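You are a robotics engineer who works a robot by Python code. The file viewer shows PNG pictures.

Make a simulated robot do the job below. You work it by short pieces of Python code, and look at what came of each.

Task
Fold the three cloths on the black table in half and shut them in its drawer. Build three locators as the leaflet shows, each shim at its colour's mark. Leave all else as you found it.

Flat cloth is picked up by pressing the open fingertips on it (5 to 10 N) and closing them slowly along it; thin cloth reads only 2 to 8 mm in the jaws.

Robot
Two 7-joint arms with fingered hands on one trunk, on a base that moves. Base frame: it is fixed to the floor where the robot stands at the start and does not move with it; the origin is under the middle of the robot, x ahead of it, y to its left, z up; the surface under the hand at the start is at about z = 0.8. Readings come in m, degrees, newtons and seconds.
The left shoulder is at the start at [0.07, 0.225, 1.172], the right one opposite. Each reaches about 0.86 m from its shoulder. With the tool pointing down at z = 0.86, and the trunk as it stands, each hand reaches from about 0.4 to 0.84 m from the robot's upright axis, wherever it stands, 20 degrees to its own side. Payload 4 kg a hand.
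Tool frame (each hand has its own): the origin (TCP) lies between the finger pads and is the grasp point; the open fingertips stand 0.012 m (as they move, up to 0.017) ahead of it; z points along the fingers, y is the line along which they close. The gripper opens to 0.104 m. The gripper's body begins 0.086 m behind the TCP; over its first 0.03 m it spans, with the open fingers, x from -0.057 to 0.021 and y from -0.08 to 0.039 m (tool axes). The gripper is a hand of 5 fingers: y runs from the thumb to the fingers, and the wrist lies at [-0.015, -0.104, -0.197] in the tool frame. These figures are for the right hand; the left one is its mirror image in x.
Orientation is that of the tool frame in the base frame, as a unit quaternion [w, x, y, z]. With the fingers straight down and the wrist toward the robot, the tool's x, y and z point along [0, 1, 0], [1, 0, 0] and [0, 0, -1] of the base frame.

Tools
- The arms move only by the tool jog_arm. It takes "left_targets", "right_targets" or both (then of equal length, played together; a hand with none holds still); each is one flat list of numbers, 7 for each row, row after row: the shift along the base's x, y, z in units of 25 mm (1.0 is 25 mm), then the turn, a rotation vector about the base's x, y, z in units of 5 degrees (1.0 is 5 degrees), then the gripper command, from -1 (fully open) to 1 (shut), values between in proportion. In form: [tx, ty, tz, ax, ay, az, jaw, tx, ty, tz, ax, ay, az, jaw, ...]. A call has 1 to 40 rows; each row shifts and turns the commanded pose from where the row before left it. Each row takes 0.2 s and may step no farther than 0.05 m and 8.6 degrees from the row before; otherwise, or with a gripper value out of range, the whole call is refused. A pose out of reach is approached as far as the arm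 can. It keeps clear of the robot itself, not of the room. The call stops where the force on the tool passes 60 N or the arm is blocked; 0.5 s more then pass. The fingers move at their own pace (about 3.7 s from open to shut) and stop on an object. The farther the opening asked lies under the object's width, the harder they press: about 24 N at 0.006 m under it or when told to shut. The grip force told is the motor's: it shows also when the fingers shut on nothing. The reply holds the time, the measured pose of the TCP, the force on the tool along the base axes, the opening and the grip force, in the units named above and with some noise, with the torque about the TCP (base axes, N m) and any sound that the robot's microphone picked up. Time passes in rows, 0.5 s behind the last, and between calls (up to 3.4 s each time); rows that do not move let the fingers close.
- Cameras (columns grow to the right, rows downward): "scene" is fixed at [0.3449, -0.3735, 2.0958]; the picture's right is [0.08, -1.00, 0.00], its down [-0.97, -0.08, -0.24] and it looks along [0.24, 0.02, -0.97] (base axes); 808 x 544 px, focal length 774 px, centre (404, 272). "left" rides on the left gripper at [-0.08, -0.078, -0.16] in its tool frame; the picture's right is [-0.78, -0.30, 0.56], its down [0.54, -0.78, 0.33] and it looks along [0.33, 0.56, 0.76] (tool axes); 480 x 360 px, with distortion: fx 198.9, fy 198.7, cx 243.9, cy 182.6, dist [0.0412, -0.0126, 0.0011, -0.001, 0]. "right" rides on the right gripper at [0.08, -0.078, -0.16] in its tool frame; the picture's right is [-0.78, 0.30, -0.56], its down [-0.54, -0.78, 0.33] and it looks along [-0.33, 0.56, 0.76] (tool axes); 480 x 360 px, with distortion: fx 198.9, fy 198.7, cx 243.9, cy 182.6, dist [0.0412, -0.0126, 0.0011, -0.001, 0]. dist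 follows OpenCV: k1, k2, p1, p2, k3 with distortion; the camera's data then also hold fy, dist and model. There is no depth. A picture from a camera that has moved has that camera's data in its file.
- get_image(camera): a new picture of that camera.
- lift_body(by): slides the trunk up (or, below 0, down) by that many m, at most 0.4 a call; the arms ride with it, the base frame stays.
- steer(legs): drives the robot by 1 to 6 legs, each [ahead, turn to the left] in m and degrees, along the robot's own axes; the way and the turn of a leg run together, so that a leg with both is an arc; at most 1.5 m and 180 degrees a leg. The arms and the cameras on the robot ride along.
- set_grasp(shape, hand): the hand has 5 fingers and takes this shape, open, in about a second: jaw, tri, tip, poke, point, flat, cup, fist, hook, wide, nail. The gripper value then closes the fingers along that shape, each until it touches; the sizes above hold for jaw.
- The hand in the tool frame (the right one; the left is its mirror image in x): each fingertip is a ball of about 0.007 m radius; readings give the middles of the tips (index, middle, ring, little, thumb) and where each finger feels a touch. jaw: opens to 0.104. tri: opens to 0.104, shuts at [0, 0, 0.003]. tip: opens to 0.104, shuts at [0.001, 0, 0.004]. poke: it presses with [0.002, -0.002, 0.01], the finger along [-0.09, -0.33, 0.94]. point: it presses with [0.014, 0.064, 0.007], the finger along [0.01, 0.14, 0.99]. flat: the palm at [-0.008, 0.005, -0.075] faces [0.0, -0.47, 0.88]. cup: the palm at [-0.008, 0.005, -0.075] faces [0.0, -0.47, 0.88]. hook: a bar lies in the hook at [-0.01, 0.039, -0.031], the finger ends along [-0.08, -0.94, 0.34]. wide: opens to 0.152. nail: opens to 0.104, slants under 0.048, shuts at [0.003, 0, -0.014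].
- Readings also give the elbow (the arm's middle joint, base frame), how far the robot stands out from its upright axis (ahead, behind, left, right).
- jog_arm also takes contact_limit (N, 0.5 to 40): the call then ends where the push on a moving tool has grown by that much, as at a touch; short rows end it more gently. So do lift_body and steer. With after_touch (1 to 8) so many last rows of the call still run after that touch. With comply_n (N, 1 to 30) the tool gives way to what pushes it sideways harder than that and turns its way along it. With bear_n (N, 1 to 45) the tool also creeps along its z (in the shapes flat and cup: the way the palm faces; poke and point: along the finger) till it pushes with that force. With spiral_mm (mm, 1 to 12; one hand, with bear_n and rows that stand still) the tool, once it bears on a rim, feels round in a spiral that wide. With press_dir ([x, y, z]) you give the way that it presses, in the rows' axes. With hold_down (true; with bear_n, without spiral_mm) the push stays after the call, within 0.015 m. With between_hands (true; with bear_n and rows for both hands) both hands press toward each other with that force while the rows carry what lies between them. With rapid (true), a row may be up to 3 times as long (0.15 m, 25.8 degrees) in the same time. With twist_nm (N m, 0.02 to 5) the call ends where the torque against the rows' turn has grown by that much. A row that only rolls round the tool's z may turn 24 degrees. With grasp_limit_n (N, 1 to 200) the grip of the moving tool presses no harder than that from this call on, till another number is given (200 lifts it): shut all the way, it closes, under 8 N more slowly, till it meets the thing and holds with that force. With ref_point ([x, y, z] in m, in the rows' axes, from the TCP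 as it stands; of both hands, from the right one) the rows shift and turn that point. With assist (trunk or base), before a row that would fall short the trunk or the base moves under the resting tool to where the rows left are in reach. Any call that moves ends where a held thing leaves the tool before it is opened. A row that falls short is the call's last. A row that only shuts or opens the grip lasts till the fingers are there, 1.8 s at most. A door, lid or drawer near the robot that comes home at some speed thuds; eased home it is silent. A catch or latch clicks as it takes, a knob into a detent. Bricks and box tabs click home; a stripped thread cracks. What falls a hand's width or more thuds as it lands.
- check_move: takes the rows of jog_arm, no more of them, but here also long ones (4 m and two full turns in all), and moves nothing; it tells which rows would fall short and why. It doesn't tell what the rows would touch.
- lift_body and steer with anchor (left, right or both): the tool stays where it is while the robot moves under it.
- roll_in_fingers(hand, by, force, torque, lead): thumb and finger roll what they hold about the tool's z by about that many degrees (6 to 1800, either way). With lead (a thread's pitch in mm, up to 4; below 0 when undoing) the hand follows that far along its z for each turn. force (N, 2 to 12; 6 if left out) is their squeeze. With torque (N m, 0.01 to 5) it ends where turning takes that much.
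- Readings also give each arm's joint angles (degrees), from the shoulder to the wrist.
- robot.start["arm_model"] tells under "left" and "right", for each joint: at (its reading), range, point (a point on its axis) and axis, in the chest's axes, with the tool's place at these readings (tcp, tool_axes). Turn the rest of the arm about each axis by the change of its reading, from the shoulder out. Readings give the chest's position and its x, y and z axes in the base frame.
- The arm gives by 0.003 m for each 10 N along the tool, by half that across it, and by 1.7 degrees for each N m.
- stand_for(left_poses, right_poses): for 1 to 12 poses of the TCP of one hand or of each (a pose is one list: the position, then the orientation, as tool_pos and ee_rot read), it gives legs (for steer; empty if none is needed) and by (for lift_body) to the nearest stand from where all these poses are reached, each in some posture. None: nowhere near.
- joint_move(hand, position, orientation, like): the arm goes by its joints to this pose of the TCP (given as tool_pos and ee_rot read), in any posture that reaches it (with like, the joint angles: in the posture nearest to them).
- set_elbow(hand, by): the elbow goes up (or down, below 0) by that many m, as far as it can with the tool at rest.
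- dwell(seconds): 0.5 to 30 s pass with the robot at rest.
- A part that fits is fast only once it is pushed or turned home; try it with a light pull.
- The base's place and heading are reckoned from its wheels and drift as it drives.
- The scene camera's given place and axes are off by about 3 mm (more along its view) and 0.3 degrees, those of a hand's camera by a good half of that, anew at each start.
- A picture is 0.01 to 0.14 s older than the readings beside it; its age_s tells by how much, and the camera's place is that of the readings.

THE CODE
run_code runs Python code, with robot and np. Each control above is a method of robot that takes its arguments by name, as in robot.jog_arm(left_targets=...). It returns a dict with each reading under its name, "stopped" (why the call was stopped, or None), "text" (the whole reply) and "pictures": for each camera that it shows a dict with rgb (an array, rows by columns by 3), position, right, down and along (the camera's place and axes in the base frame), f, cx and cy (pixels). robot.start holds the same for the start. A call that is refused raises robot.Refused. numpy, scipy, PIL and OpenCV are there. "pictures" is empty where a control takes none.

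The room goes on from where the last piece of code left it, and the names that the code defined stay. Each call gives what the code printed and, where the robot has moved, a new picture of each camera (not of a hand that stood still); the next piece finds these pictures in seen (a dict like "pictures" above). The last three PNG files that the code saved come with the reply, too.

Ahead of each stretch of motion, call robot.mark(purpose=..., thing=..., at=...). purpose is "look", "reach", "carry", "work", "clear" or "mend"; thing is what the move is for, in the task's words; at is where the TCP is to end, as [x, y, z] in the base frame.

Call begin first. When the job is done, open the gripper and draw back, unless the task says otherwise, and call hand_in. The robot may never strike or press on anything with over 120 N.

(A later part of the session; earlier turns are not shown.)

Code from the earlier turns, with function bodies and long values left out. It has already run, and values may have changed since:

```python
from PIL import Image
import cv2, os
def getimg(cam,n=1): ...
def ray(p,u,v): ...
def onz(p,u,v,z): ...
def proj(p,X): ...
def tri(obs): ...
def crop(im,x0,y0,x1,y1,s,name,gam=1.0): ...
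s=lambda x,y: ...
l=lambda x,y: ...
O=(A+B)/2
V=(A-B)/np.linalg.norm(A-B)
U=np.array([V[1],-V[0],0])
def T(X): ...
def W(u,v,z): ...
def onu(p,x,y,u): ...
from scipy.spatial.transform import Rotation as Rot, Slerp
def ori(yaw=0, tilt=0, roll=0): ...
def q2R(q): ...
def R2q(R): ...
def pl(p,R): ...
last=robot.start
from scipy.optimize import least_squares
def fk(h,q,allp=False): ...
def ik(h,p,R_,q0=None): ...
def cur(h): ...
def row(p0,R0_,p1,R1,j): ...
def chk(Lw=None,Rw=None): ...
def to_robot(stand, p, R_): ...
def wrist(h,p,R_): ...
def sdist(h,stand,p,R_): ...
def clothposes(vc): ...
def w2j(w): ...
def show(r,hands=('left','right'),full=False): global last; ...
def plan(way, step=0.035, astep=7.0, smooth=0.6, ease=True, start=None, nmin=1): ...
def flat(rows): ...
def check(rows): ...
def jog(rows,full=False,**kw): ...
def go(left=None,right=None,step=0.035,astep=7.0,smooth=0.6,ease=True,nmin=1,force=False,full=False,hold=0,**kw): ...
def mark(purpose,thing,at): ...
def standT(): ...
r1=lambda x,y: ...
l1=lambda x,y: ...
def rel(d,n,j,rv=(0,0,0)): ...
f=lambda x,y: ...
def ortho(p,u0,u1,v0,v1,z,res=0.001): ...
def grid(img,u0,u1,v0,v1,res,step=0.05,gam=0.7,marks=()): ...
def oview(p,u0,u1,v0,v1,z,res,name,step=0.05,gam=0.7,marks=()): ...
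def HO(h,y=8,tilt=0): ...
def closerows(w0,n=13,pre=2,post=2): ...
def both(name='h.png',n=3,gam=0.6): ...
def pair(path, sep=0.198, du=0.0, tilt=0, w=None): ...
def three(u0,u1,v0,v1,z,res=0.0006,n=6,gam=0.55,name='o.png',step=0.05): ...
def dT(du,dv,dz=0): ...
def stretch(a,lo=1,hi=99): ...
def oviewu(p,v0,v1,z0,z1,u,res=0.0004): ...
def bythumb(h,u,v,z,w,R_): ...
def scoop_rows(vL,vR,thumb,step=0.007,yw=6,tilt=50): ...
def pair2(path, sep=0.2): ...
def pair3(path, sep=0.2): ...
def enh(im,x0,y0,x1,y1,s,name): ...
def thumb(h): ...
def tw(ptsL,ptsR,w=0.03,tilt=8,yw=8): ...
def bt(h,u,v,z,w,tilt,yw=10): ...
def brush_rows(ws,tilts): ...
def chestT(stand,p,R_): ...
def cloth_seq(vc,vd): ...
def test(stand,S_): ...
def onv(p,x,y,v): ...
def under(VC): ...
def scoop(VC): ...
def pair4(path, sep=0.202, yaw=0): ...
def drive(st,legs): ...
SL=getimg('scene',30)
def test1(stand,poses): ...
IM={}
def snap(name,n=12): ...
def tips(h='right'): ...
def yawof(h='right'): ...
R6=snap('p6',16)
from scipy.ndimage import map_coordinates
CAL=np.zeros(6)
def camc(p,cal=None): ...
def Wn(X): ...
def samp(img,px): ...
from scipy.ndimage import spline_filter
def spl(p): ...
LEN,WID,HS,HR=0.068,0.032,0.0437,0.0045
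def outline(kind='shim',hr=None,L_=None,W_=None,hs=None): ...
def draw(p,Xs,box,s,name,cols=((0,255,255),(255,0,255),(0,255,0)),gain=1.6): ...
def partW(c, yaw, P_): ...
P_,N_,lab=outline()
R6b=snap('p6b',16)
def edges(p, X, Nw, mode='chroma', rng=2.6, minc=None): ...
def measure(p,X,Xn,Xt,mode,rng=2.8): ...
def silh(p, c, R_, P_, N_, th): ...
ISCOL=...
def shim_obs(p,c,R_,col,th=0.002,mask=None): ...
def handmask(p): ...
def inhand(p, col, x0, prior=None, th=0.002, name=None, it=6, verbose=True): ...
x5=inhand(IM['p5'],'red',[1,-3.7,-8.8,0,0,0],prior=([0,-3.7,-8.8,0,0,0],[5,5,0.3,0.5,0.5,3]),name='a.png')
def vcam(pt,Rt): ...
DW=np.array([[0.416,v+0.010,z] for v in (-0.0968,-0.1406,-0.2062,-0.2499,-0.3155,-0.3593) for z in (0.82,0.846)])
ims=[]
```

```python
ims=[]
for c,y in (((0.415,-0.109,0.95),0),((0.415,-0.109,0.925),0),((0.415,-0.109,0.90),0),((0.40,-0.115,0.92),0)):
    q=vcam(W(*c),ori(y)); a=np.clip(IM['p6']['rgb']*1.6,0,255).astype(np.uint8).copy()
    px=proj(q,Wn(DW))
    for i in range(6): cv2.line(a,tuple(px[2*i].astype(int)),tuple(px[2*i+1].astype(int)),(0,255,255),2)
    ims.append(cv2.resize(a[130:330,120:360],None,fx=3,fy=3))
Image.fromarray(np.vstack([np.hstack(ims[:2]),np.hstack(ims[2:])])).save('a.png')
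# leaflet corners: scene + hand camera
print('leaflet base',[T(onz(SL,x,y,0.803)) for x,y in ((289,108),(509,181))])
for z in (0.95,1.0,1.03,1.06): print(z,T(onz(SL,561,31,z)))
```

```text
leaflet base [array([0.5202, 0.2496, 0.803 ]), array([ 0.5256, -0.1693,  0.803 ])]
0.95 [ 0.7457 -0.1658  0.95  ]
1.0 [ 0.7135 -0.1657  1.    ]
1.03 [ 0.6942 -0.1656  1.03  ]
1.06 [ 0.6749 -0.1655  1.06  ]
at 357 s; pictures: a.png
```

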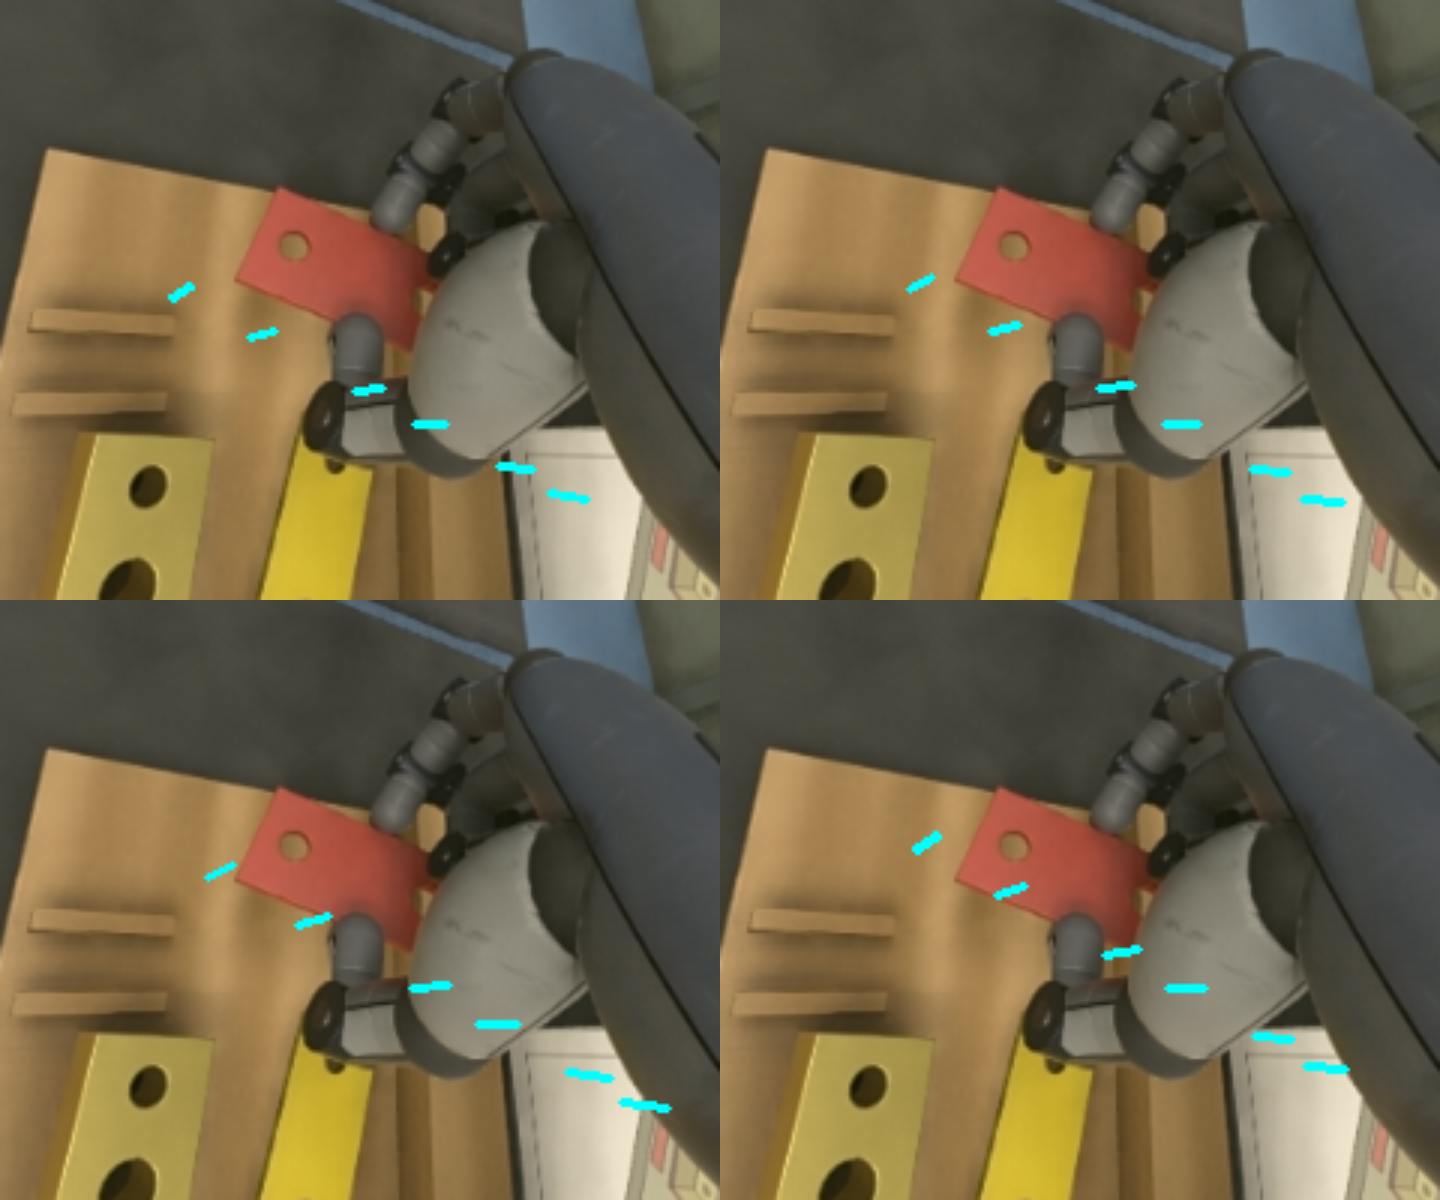

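```python
r=go(right=[(W(0.40,0.28,0.895),ori(63),None),(W(0.40,0.10,0.912),ori(33),None),(W(0.414,-0.06,0.908),ori(6),None),(W(0.418,-0.109,0.902),ori(0),None)],step=0.03,astep=5,smooth=0.8,hold=1)
print(tips(),yawof(),T(last['right_elbow']))
Q1=snap('q1',24); enh(Q1,110,130,310,320,6,'a.png')
oview(Q1,0.34,0.48,-0.22,-0.02,0.82,0.00018,'b.png',step=0.01,gam=0.8)
```

```text
t 360.6 stopped: None
  right T [ 0.4172 -0.109   0.9017] F [-0.6, -0.1, 0.2] M [-0.05, 0.34, 0.06] w 0.0262 grip 5.1 q [20.3, 86.5, -57.3, 108.6, 26.8, -45.9, 89.8]
  | right_touch: [[-0.0015, 0.0128, -0.0069], -, -, -, [-0.0025, -0.0201, -0.0067]]
  | right joints allow a turn about the tool's z of: [130.0, -30.0]
(array([ 0.4338, -0.1058,  0.9147]), array([ 0.3909, -0.106 ,  0.9151])) (0.09, array([-0.02,  0.16])) [ 0.1679 -0.3365  1.275 ]
at 361 s; pictures: scene, right, a.png, b.png
```

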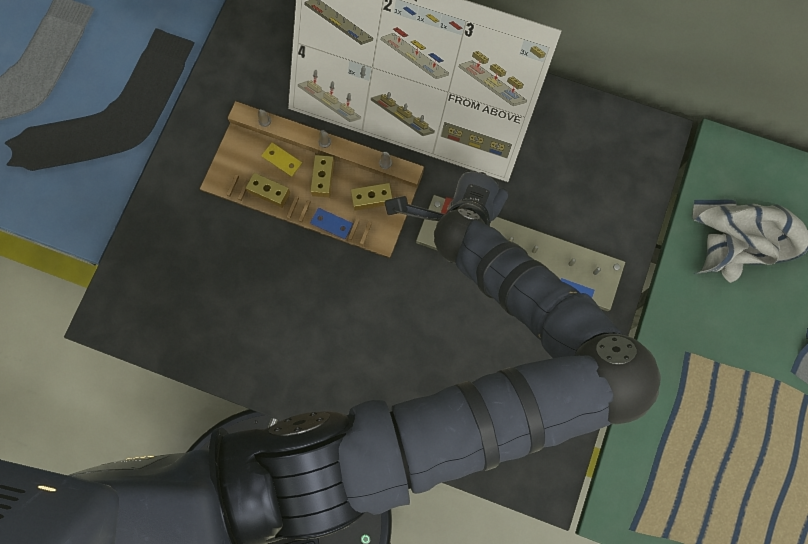

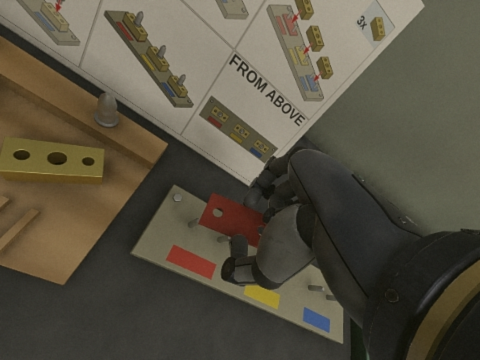

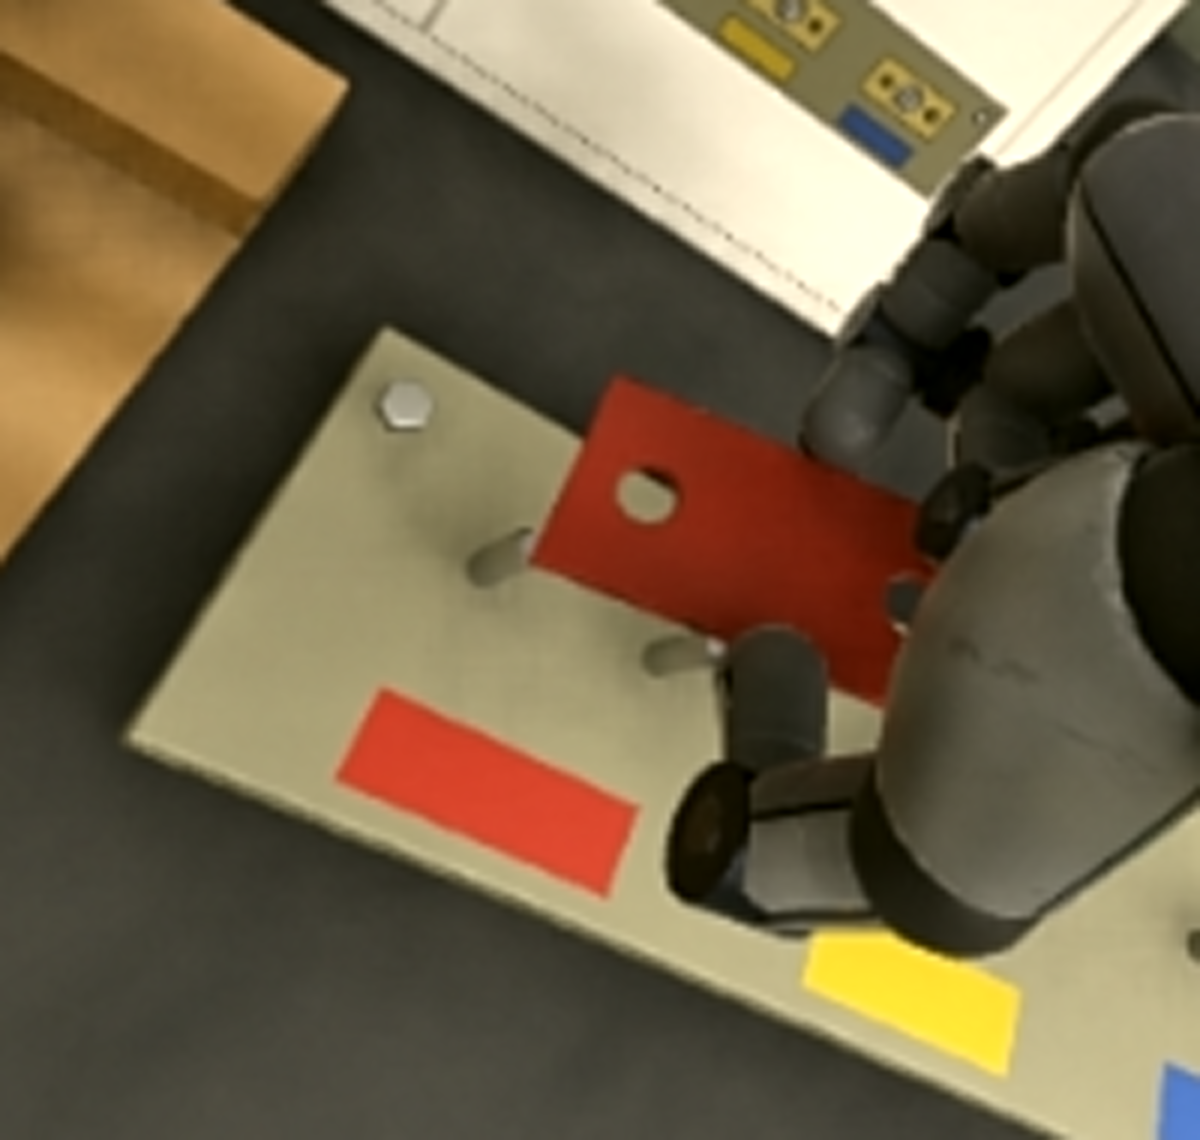

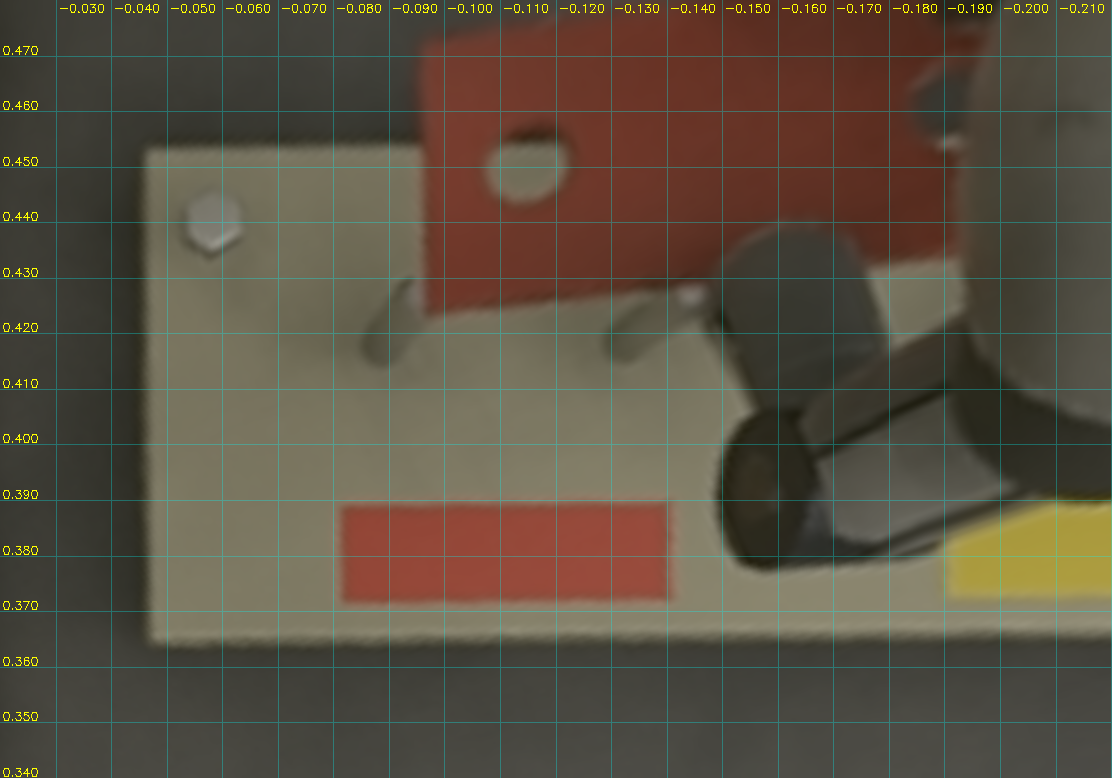

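```python
ps=[robot.get_image(camera='right')['pictures']['right'] for i in range(6)]
for q in ps: print(np.array(q['position']).tolist(),np.array(q['along']).tolist(),np.array(q['right']).tolist())
for k in IM:
    p=IM[k]; pt,Rt=p['tcp']; print(k,np.round(Rt.inv().apply(p['position']-pt),4),np.round(Rt.inv().apply(p['along']),4),np.round(Rt.inv().apply(p['right']),4))
print(last['right_ee_rot'],last['right_tool_pos'])
```

```text
[0.7006, -0.3352, 1.0629] [0.4465, -0.4677, -0.7629] [0.0789, -0.8286, 0.5543]
[0.7006, -0.3352, 1.0629] [0.4465, -0.4677, -0.7629] [0.0789, -0.8286, 0.5543]
[0.7006, -0.3352, 1.0629] [0.4465, -0.4677, -0.7629] [0.0789, -0.8286, 0.5543]
[0.7006, -0.3352, 1.0629] [0.4465, -0.4677, -0.7629] [0.0789, -0.8286, 0.5543]
[0.7006, -0.3352, 1.0629] [0.4465, -0.4677, -0.7629] [0.0789, -0.8286, 0.5543]
[0.7006, -0.3352, 1.0629] [0.4465, -0.4677, -0.7629] [0.0789, -0.8286, 0.5543]
p1 [ 0.079  -0.0772 -0.1608] [-0.3325  0.5549  0.7625] [-0.7756  0.2989 -0.5558]
p2 [ 0.0793 -0.0774 -0.1607] [-0.3346  0.5542  0.7621] [-0.7755  0.2975 -0.5569]
p3 [ 0.0789 -0.0776 -0.1607] [-0.3327  0.5562  0.7615] [-0.7763  0.2971 -0.556 ]
p4 [ 0.079  -0.0775 -0.1607] [-0.3331  0.5553  0.7619] [-0.7761  0.2973 -0.5561]
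p4b [ 0.0791 -0.0775 -0.1606] [-0.334   0.5555  0.7616] [-0.7757  0.2971 -0.5568]
p5 [ 0.0792 -0.0773 -0.1607] [-0.3338  0.5547  0.7622] [-0.7759  0.2974 -0.5563]
p6 [ 0.0789 -0.0773 -0.1609] [-0.3329  0.5542  0.7629] [-0.7766  0.2979 -0.5552]
p6b [ 0.0789 -0.0773 -0.1609] [-0.3329  0.5542  0.7629] [-0.7766  0.2979 -0.5552]
q1 [ 0.0796 -0.0768 -0.1609] [-0.3332  0.5557  0.7618] [-0.7757  0.2976 -0.5566]
[-0.001, 0.796, 0.605, 0.001] [0.7533, -0.432, 0.9017]
at 361 s; pictures: none, as the robot has not moved
```

```python
def camR(p): return Rot.from_matrix(np.stack([p['right'],p['down'],p['along']],1))
_k=['p1','p2','p3','p4','p4b','p5','p6','q1']
MP=np.mean([IM[k]['tcp'][1].inv().apply(IM[k]['position']-IM[k]['tcp'][0]) for k in _k],0)
MR=Rot.concatenate([IM[k]['tcp'][1].inv()*camR(IM[k]) for k in _k]).mean()
def fixtcp(p):
    Rt=camR(p)*MR.inv(); p['tcp']=(np.array(p['position'])-Rt.apply(MP),Rt); return p
for k in IM: fixtcp(IM[k])
def snap(name,n=16):
    p=getimg('right',n); fixtcp(p); IM[name]=p; return p
def measure(p,X,Xn,Xt,mode,rng=2.6):
    pc=camc(p); a=proj(pc,X); t=proj(pc,Xt)-a; t/=np.linalg.norm(t,axis=1,keepdims=True)
    n=np.stack([t[:,1],-t[:,0]],1); s_=np.sign(((proj(pc,Xn)-a)*n).sum(1)); n*=s_[:,None]
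    ss=np.linspace(-rng,rng,27); px=a[:,None,:]+ss[None,:,None]*n[:,None,:]
    c=samp(spl(p),px); ins=c[:,:3].mean(1); out=c[:,-3:].mean(1)
    off=np.full(len(a),np.nan); con=np.zeros(len(a))
    for i in range(len(a)):
        if mode=='chroma':
            A=np.stack([ins[i],out[i]],1); cs=ins[i]@out[i]/np.linalg.norm(ins[i])/np.linalg.norm(out[i]); con[i]=np.sqrt(max(0,1-cs*cs))
            if con[i]<0.02: continue
            b=np.linalg.lstsq(A,c[i].T,rcond=None)[0][1]
        else:
            d=out[i]-ins[i]; con[i]=np.linalg.norm(d)
            if con[i]<1: continue
            b=(c[i]-ins[i])@d/con[i]**2
        k=np.where((b[:-1]<0.5)&(b[1:]>=0.5))[0]
        if len(k):
            k=k[np.argmin(np.abs(ss[k]))]; off[i]=ss[k]+(0.5-b[k])/(b[k+1]-b[k])*(ss[1]-ss[0])
    H,Wd=p['rgb'].shape[:2]
    off[(a[:,0]<4)|(a[:,0]>Wd-4)|(a[:,1]<4)|(a[:,1]>H-4)]=np.nan
    return a+off[:,None]*n,n,con,ins,out
def handmask(p):
    img=np.zeros((360,480),np.uint8)
    for poly in ([(227,231),(250,229),(252,250),(258,244),(260,226),(266,220),(260,219),(259,210),(242,210),(241,196),(250,170),(262,155),(300,140),(480,225),(480,360),(360,360),(312,265),(272,292),(220,290),(220,262),(227,255)],):
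        cv2.fillPoly(img,[np.array(poly,np.int32)],1)
    return lambda px:img[np.clip(px[:,1].astype(int),0,359),np.clip(px[:,0].astype(int),0,479)]>0
def fit_lying(keys,col,x0,dims=None,th=0.002,name=None,it=5,zprior=None,masks=True):
    # x: u,v,z top (m), yaw (deg); optional dims L,W,hs,hr free
    global LEN,WID,HS,HR
    x=np.r_[np.array(x0[:3])*1000,x0[3]]; x=np.r_[x,np.array([LEN,WID,HS,HR])*1000] if dims else x
    for i in range(it):
        if dims: LEN,WID,HS,HR=x[4:]/1000
        obs=[(IM[k],)+shim_obs(IM[k],W(*x[:3]/1000),ori(x[3]),col,th,handmask(IM[k]) if masks else None) for k in keys]
        d0=np.array([LEN,WID,HS,HR])
        def res(x):
            e=[]
            for p,Q,m,n,lb in obs:
                Q=Q.copy()
                if dims:
                    d=x[4:]/1000
                    for l in ('x+','x-'): Q[lb==l,0]*=d[0]/d0[0]
                    for l in ('y+','y-'): Q[lb==l,1]*=d[1]/d0[1]
                    for l,sg in (('h+',1),('h-',-1)):
                        Q[lb==l,:2]=(Q[lb==l,:2]-[sg*d0[2]/2,0])*d[3]/d0[3]+[sg*d[2]/2,0]
                e.append(((proj(camc(p),W(*x[:3]/1000)+ori(x[3]).apply(Q))-m)*n).sum(1)/0.25)
            if zprior: e.append([(x[2]/1000-zprior[0])/zprior[1]])
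            return np.concatenate(e)
        s_=least_squares(res,x,loss='soft_l1'); x=s_.x
    sd=np.sqrt(np.diag(np.linalg.inv(s_.jac.T@s_.jac)))
    print(col,np.round(x,2),'+-',np.round(sd,2),'n',[len(o[1]) for o in obs],'rms',round(float(np.sqrt(np.mean(s_.fun**2))*0.25),2))
    if name:
        ims=[]
        for p,Q,m,n,lb in obs:
            c=W(*x[:3]/1000); cc=proj(p,c)[0].astype(int); b=(max(cc[0]-45,0),min(max(cc[1]-40,0),280))
            ims.append(draw(p,[c+ori(x[3]).apply(outline()[0]),c+ori(x[3]).apply(Q)],(b[0],b[1],b[0]+90,b[1]+80),min(8,int(21/len(obs))),None))
        Image.fromarray(np.hstack(ims)).save(name)
    return x
xr=fit_lying(['p1','p2','p3','p4b'],'red',(0.4096,0.3095,0.812,68.9),dims=True,name='a.png')
xr=fit_lying(['p2','p3','p4b'],'red',(0.4096,0.3095,0.812,68.9),dims=True)
xy=fit_lying(['p1','p2','p3','p4b'],'yellow',(0.4245,0.2312,0.813,-14),dims=False,name='b.png',th=0.003)
```

```text
red [409.22 309.72 812.92  69.19  67.35  32.32  43.32   4.08] +- [0.21 0.09 0.34 0.08 0.21 0.09 0.15 0.04] n [0, 84, 74, 63] rms 0.2
red [409.23 309.72 812.92  69.19  67.37  32.32  43.33   4.08] +- [0.21 0.09 0.34 0.08 0.21 0.09 0.15 0.04] n [84, 74, 63] rms 0.2
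yellow [429.21 228.76 805.04 -12.15] +- [0.3  0.15 0.4  0.21] n [40, 42, 35, 41] rms 0.72
at 361 s; pictures: a.png, b.png
```

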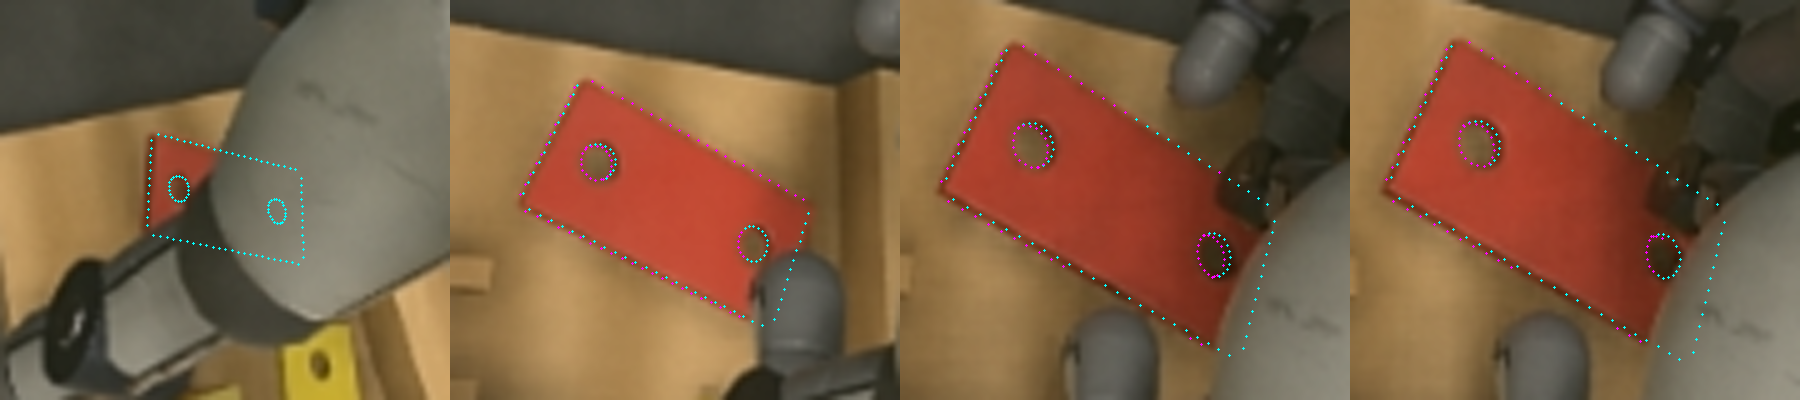

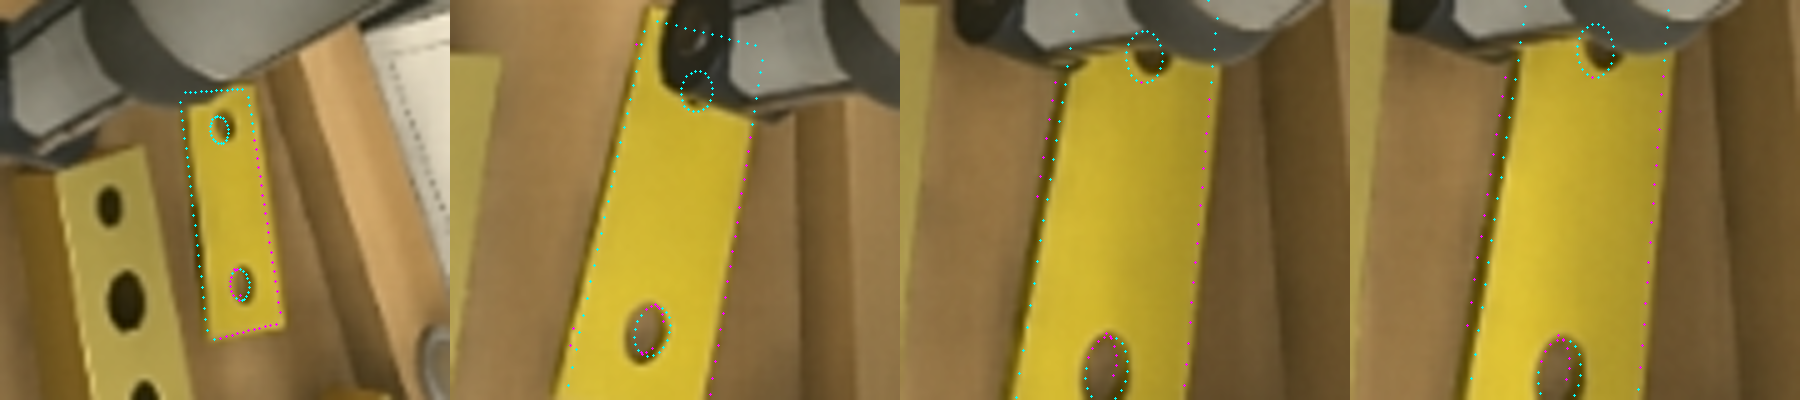

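```python
print(LEN,WID,HS,HR)
z5=(IM['p5']['tcp'][0][2]-0.8129)*1000
x5=inhand(IM['p5'],'red',[0,-3,z5,0,0,0],prior=([0,-3,z5,0,0,0],[5,5,0.3,2,0.5,3]))
x5f=inhand(IM['p5'],'red',x5,prior=([0,-3,z5,0,0,0],[50,50,50,50,50,30]))
for k in ('p6','q1'):
    x6=inhand(IM[k],'red',[x5[0],x5[1],z5,0,-16,0],prior=([x5[0],x5[1],z5,0,0,0],[1,1.5,0.7,3,50,3]),name='a.png',it=8)
    x6f=inhand(IM[k],'red',x6,prior=([x5[0],x5[1],z5,0,0,0],[20,20,20,30,50,30]),name='b.png',it=8)
```

```text
0.067377859041711 0.032321345219185976 0.0433411500999962 0.004077859010036056
in hand [  2.38  -5.14 -11.83  -0.52  -1.22  -0.49] +- [0.14 0.16 0.31 0.56 0.48 0.22] n 61 rms px 0.15
in hand [  2.41  -5.21 -12.    -0.46  -1.54  -0.38] +- [0.25 0.29 0.6  0.77 0.63 0.26] n 61 rms px 0.14
in hand [  4.1   -7.25 -14.34   2.68 -17.01  -0.45] +- [0.24 0.29 0.72 1.01 1.07 0.33] n 57 rms px 0.39
in hand [  3.6   -6.81 -12.73   0.87 -15.58  -0.64] +- [0.18 0.27 0.53 0.9  0.92 0.35] n 57 rms px 0.32
in hand [  2.49  -5.06  -9.13   0.15 -15.63  -1.77] +- [0.17 0.25 0.52 0.92 1.15 0.37] n 61 rms px 0.38
in hand [  2.45  -5.1   -9.08  -0.15 -15.97  -1.52] +- [0.17 0.24 0.51 0.92 1.09 0.38] n 61 rms px 0.39
at 361 s; pictures: a.png, b.png
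```

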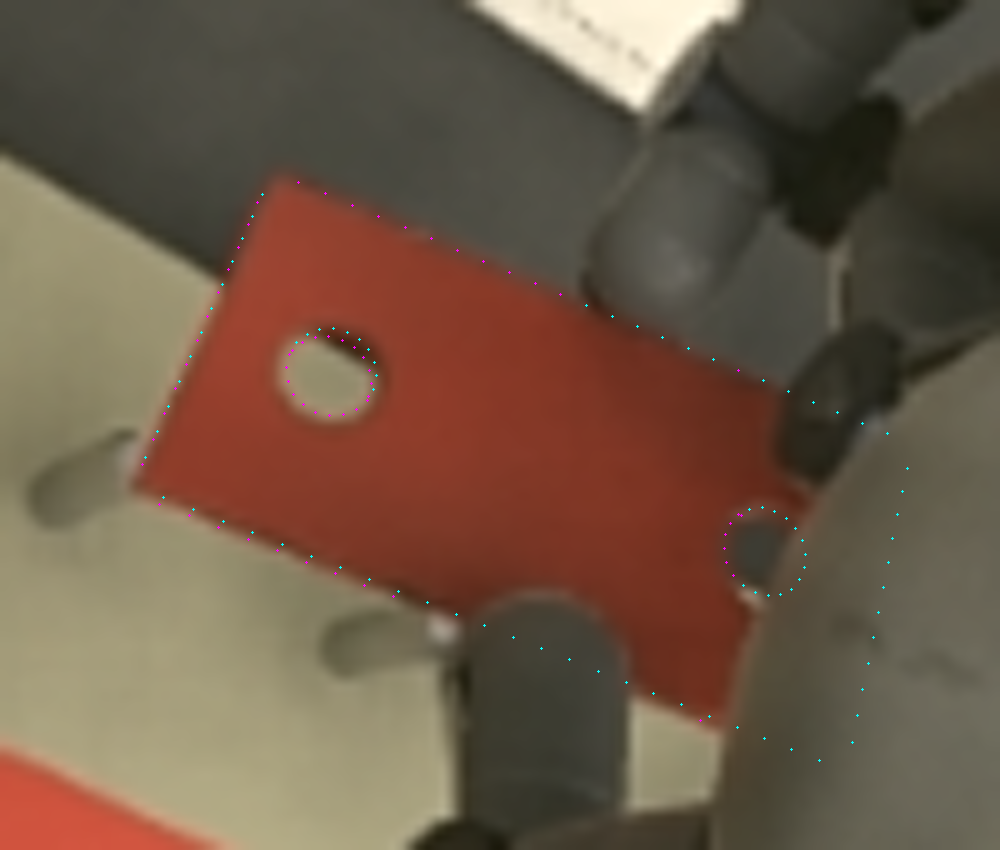

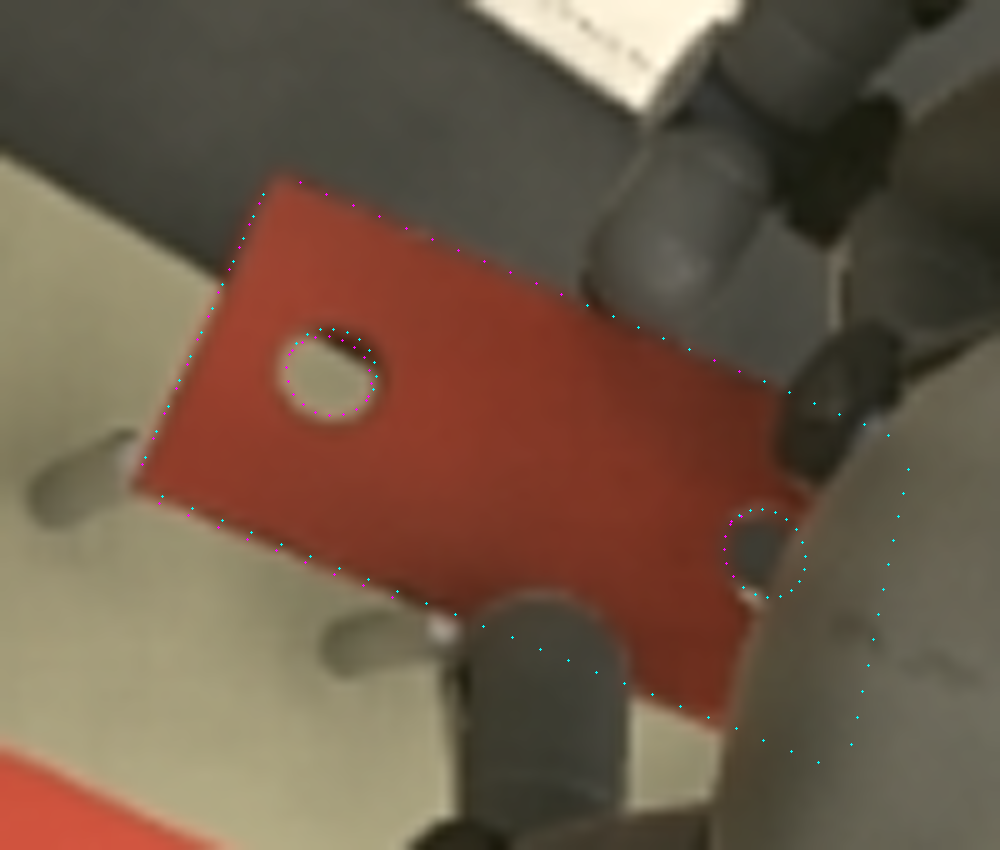

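```python
PITCH=0.109; ML,MW=0.06,0.018; DOFF=0.038
def plate_model(pitch=None):
    pitch=pitch or PITCH
    P_=[];N=[];col=[]
    for i,c in enumerate(('red','yellow','blue')):
        v0=-i*pitch
        for s in np.linspace(-0.44,0.44,16):
            for sg in (1,-1): P_.append([-DOFF+sg*MW/2,v0+s*ML,0]); N.append([sg,0,0]); col.append(c)
        for s in np.linspace(-0.3,0.3,6):
            for sg in (1,-1): P_.append([-DOFF+s*MW,v0+sg*ML/2,0]); N.append([0,sg,0]); col.append(c)
    return np.array(P_),np.array(N,float),np.array(col)
def PLW(x,P_): return Wn(np.array(x[:3])/1000+Rot.from_euler('z',x[3],degrees=True).apply(P_))
def fit_plate(keys,x0,freepitch=False,zprior=None,name=None,it=4,only=None,verbose=True):
    x=np.array(list(x0[:4])+([PITCH*1000] if freepitch else []),float)
    for i in range(it):
        P_,N_,col=plate_model(x[4]/1000 if freepitch else None); Tn=np.cross([0,0,1],N_); obs=[]
        for k in keys:
            p=IM[k] if isinstance(k,str) else k
            m,n,con,ins,out=measure(p,PLW(x,P_),PLW(x,P_+N_*0.001),PLW(x,P_+Tn*0.001),'chroma')
            ok=np.isfinite(m[:,0])&(con>0.06)&(np.abs(out[:,0]/out[:,1]-1.03)<0.1)&(out[:,2]/out[:,1]>0.62)&(out[:,2]/out[:,1]<0.93)&(out.mean(1)>0.7*np.median(out.mean(1)))
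            okc=np.zeros(len(P_),bool)
            for c in ISCOL: okc|=(col==c)&(ISCOL[c](ins) if c!='yellow' else (ins[:,2]<0.45*ins[:,1])&(ins[:,0]>35))
            ok&=okc
            if only: ok&=np.isin(col,only)
            if 'tcp' in p: ok&=~handmask(p)(proj(p,PLW(x,P_)))
            obs.append((p,ok,m[ok],n[ok]))
        def res(y):
            Pm=plate_model(y[4]/1000 if freepitch else None)[0]
            e=[((proj(camc(p),PLW(y,Pm[ok]))-m)*n).sum(1)/0.25 for p,ok,m,n in obs]
            if zprior: e.append([(y[2]-zprior[0])/zprior[1]])
            return np.concatenate(e)
        s_=least_squares(res,x,loss='soft_l1'); x=s_.x
    sd=np.sqrt(np.diag(np.linalg.inv(s_.jac.T@s_.jac)))
    if verbose: print('plate',np.round(x,2),'+-',np.round(sd,2),'n',[int(o[1].sum()) for o in obs],'rms',round(float(np.sqrt(np.mean(s_.fun**2))*0.25),2))
    if name:
        p,ok,_,_=obs[-1]; draw(p,[PLW(x,P_),PLW(x,P_[ok]),dowelpts(x)],(125,170,355,345),7,name)
    return x
DH=0.024; DR=0.0039
def dowelpts(x):
    a=np.linspace(0,2*np.pi,14,endpoint=False); out=[]
    for i in range(3):
        for sg in (1,-1):
            for z in (0,DH): out+=[[DR*np.cos(t),-i*PITCH+sg*0.0218+DR*np.sin(t),z] for t in a]
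    return PLW(x,np.array(out))
xs=fit_plate([SL],[413.3,-118.8,820,0],freepitch=True,zprior=(820,0.01))
xs2=fit_plate([SL],[413.3,-118.8,816,0],freepitch=True,zprior=(816,0.01))
PITCH=xs[4]/1000
xp=fit_plate(['q1'],[418.6,-111.3,820,0.3],name='a.png')
```

```text
plate [ 413.26 -118.73  820.     -0.01  109.17] +- [0.09 0.2  0.01 0.03 0.14] n [132] rms 0.24
plate [ 414.42 -118.6   816.     -0.01  109.51] +- [0.09 0.17 0.01 0.03 0.12] n [132] rms 0.22
plate [ 418.69 -110.8   819.84    0.62] +- [0.07 0.16 0.25 0.02] n [111] rms 0.19
at 361 s; pictures: a.png
```

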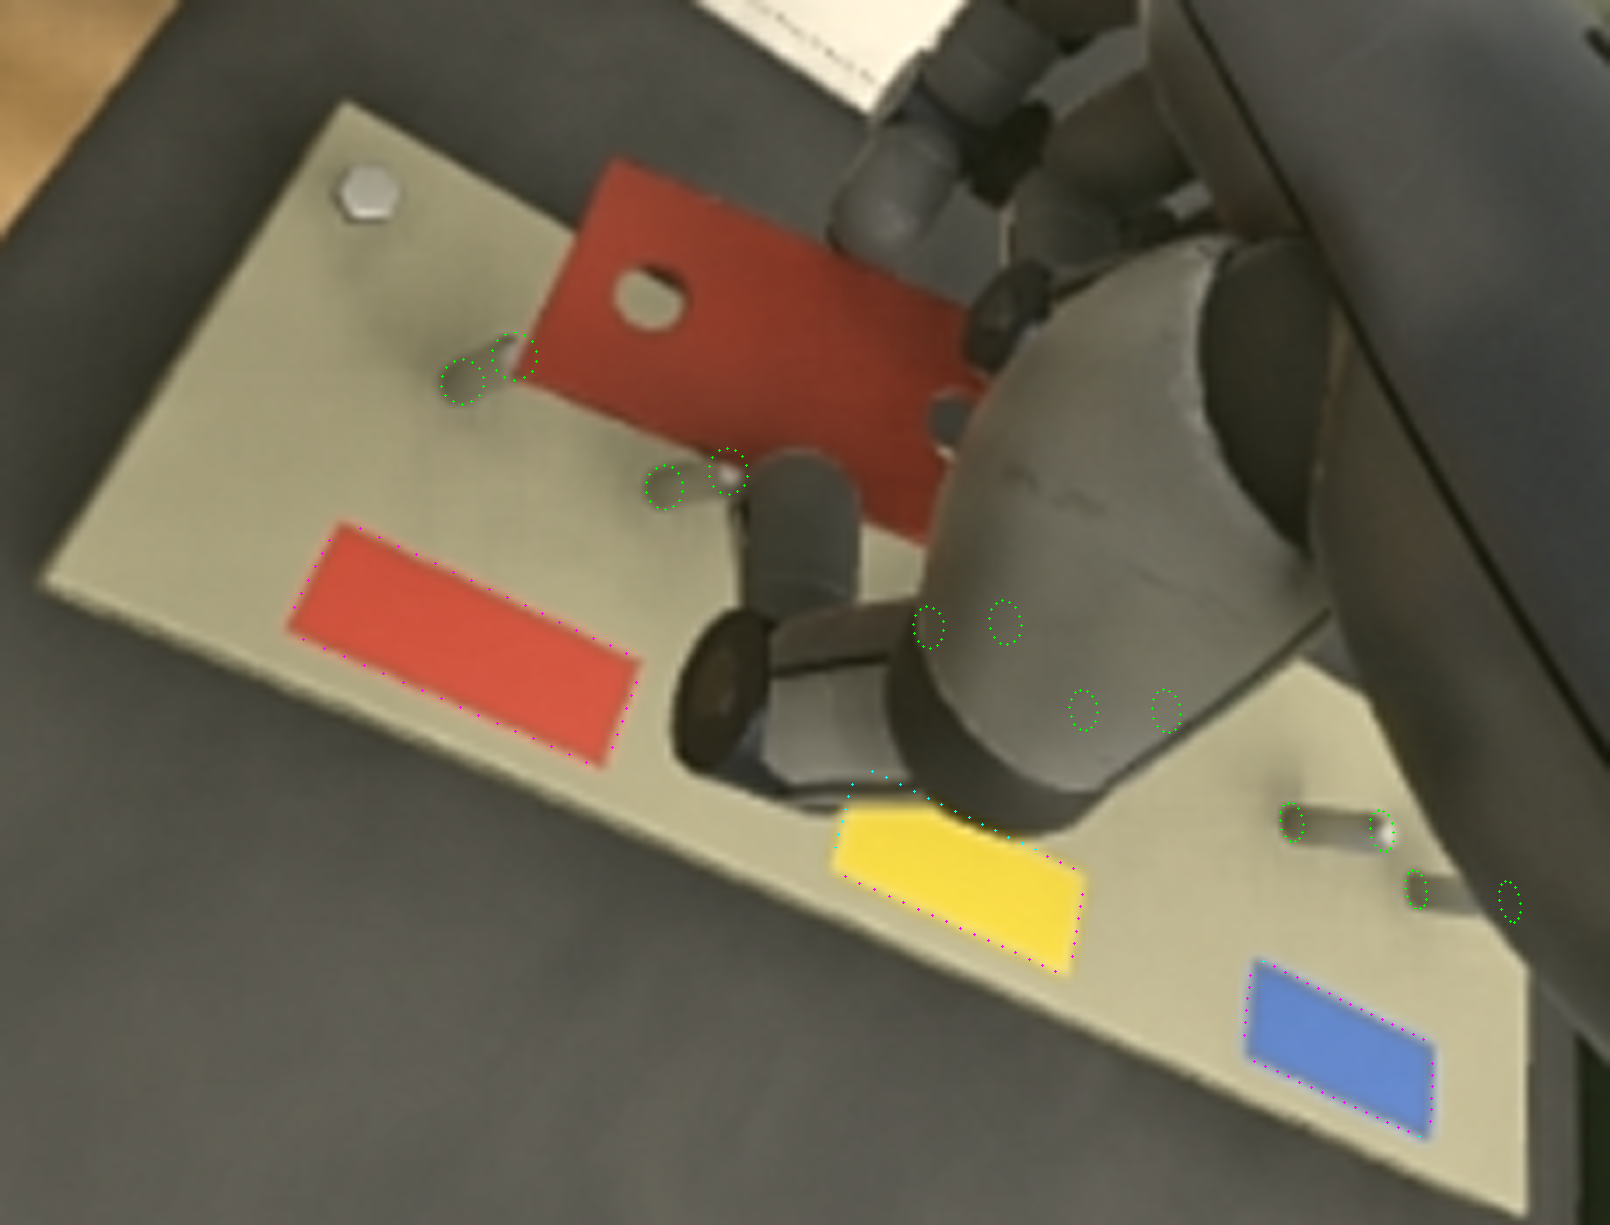

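```python
def tool_for(c,yaw,xin):
    Rt=ori(yaw)*Rot.from_rotvec(xin[3:],degrees=True).inv()
    return W(*c)-Rt.apply(np.array(xin[:3])/1000),Rt
def station(x,i): return T(PLW(x,np.array([[0,-i*PITCH,0]]))[0]) if False else (np.array(x[:3])/1000+Rot.from_euler('z',x[3],degrees=True).apply([0,-i*PITCH,0]))
xin=np.array([3.0,-5.9,-10.8,0,-16,-1.0])
c=station(xp,0); pt,Rt=tool_for((c[0],c[1],0.853),xp[3],xin); print(T(pt))
r=go(right=[(pt+[0,0,0.012],Rt,None),(pt,Rt,None)],step=0.012,astep=4,hold=1)
Q2=snap('q2',24)
def partpose(p,xin):
    pt,Rt=p['tcp']; c=pt+Rt.apply(np.array(xin[:3])/1000); R_=Rt*Rot.from_rotvec(xin[3:],degrees=True)
    y=R_.apply([0,1,0]); z=R_.apply([0,0,1])
    return np.round(np.r_[(c-O)@U,(c-O)@V,c[2]]*1000,2),round(float(np.degrees(np.arctan2(y@V,y@U))),2),np.round(np.degrees([z@U,z@V]),1)
x2=inhand(Q2,'red',xin,prior=([3,-5.9,-10.8,0,0,0],[2,2,0.2,2,50,3]),name='b.png',it=8); print(partpose(Q2,x2))
xp2=fit_plate(['q2'],xp); xp12=fit_plate(['q1','q2'],xp,freepitch=True)
draw(Q2,[dowelpts(xp2)],(170,170,290,280),10,'a.png')
```

```text
[ 0.4246 -0.1107  0.8418]
t 362.4 stopped: None
  right T [ 0.4248 -0.1108  0.8413] F [-1.5, -0.2, 0.0] M [-0.21, -0.22, 0.03] w 0.0262 grip 4.9 q [11.9, 82.4, -58.3, 94.9, 10.3, -20.8, 112.2]
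  | right_touch: [[-0.001, 0.0127, -0.008], -, -, -, [-0.0022, -0.0197, -0.007]]
  | right joints allow a turn about the tool's z of: [160.0, -350.0]
in hand [  2.82  -5.62  -9.96   3.42 -17.01  -0.76] +- [0.2  0.25 0.57 0.82 1.03 0.38] n 61 rms px 0.27
(array([ 419.73, -110.19,  852.14]), 0.92, array([-3.3, -0.9]))
plate [ 418.85 -111.35  818.68    0.64] +- [0.07 0.11 0.29 0.04] n [58] rms 0.18
plate [ 419.09 -111.36  817.1     0.62  110.64] +- [0.06 0.09 0.32 0.02 0.19] n [113, 58] rms 0.13
at 362 s; pictures: scene, right, b.png, a.png
```

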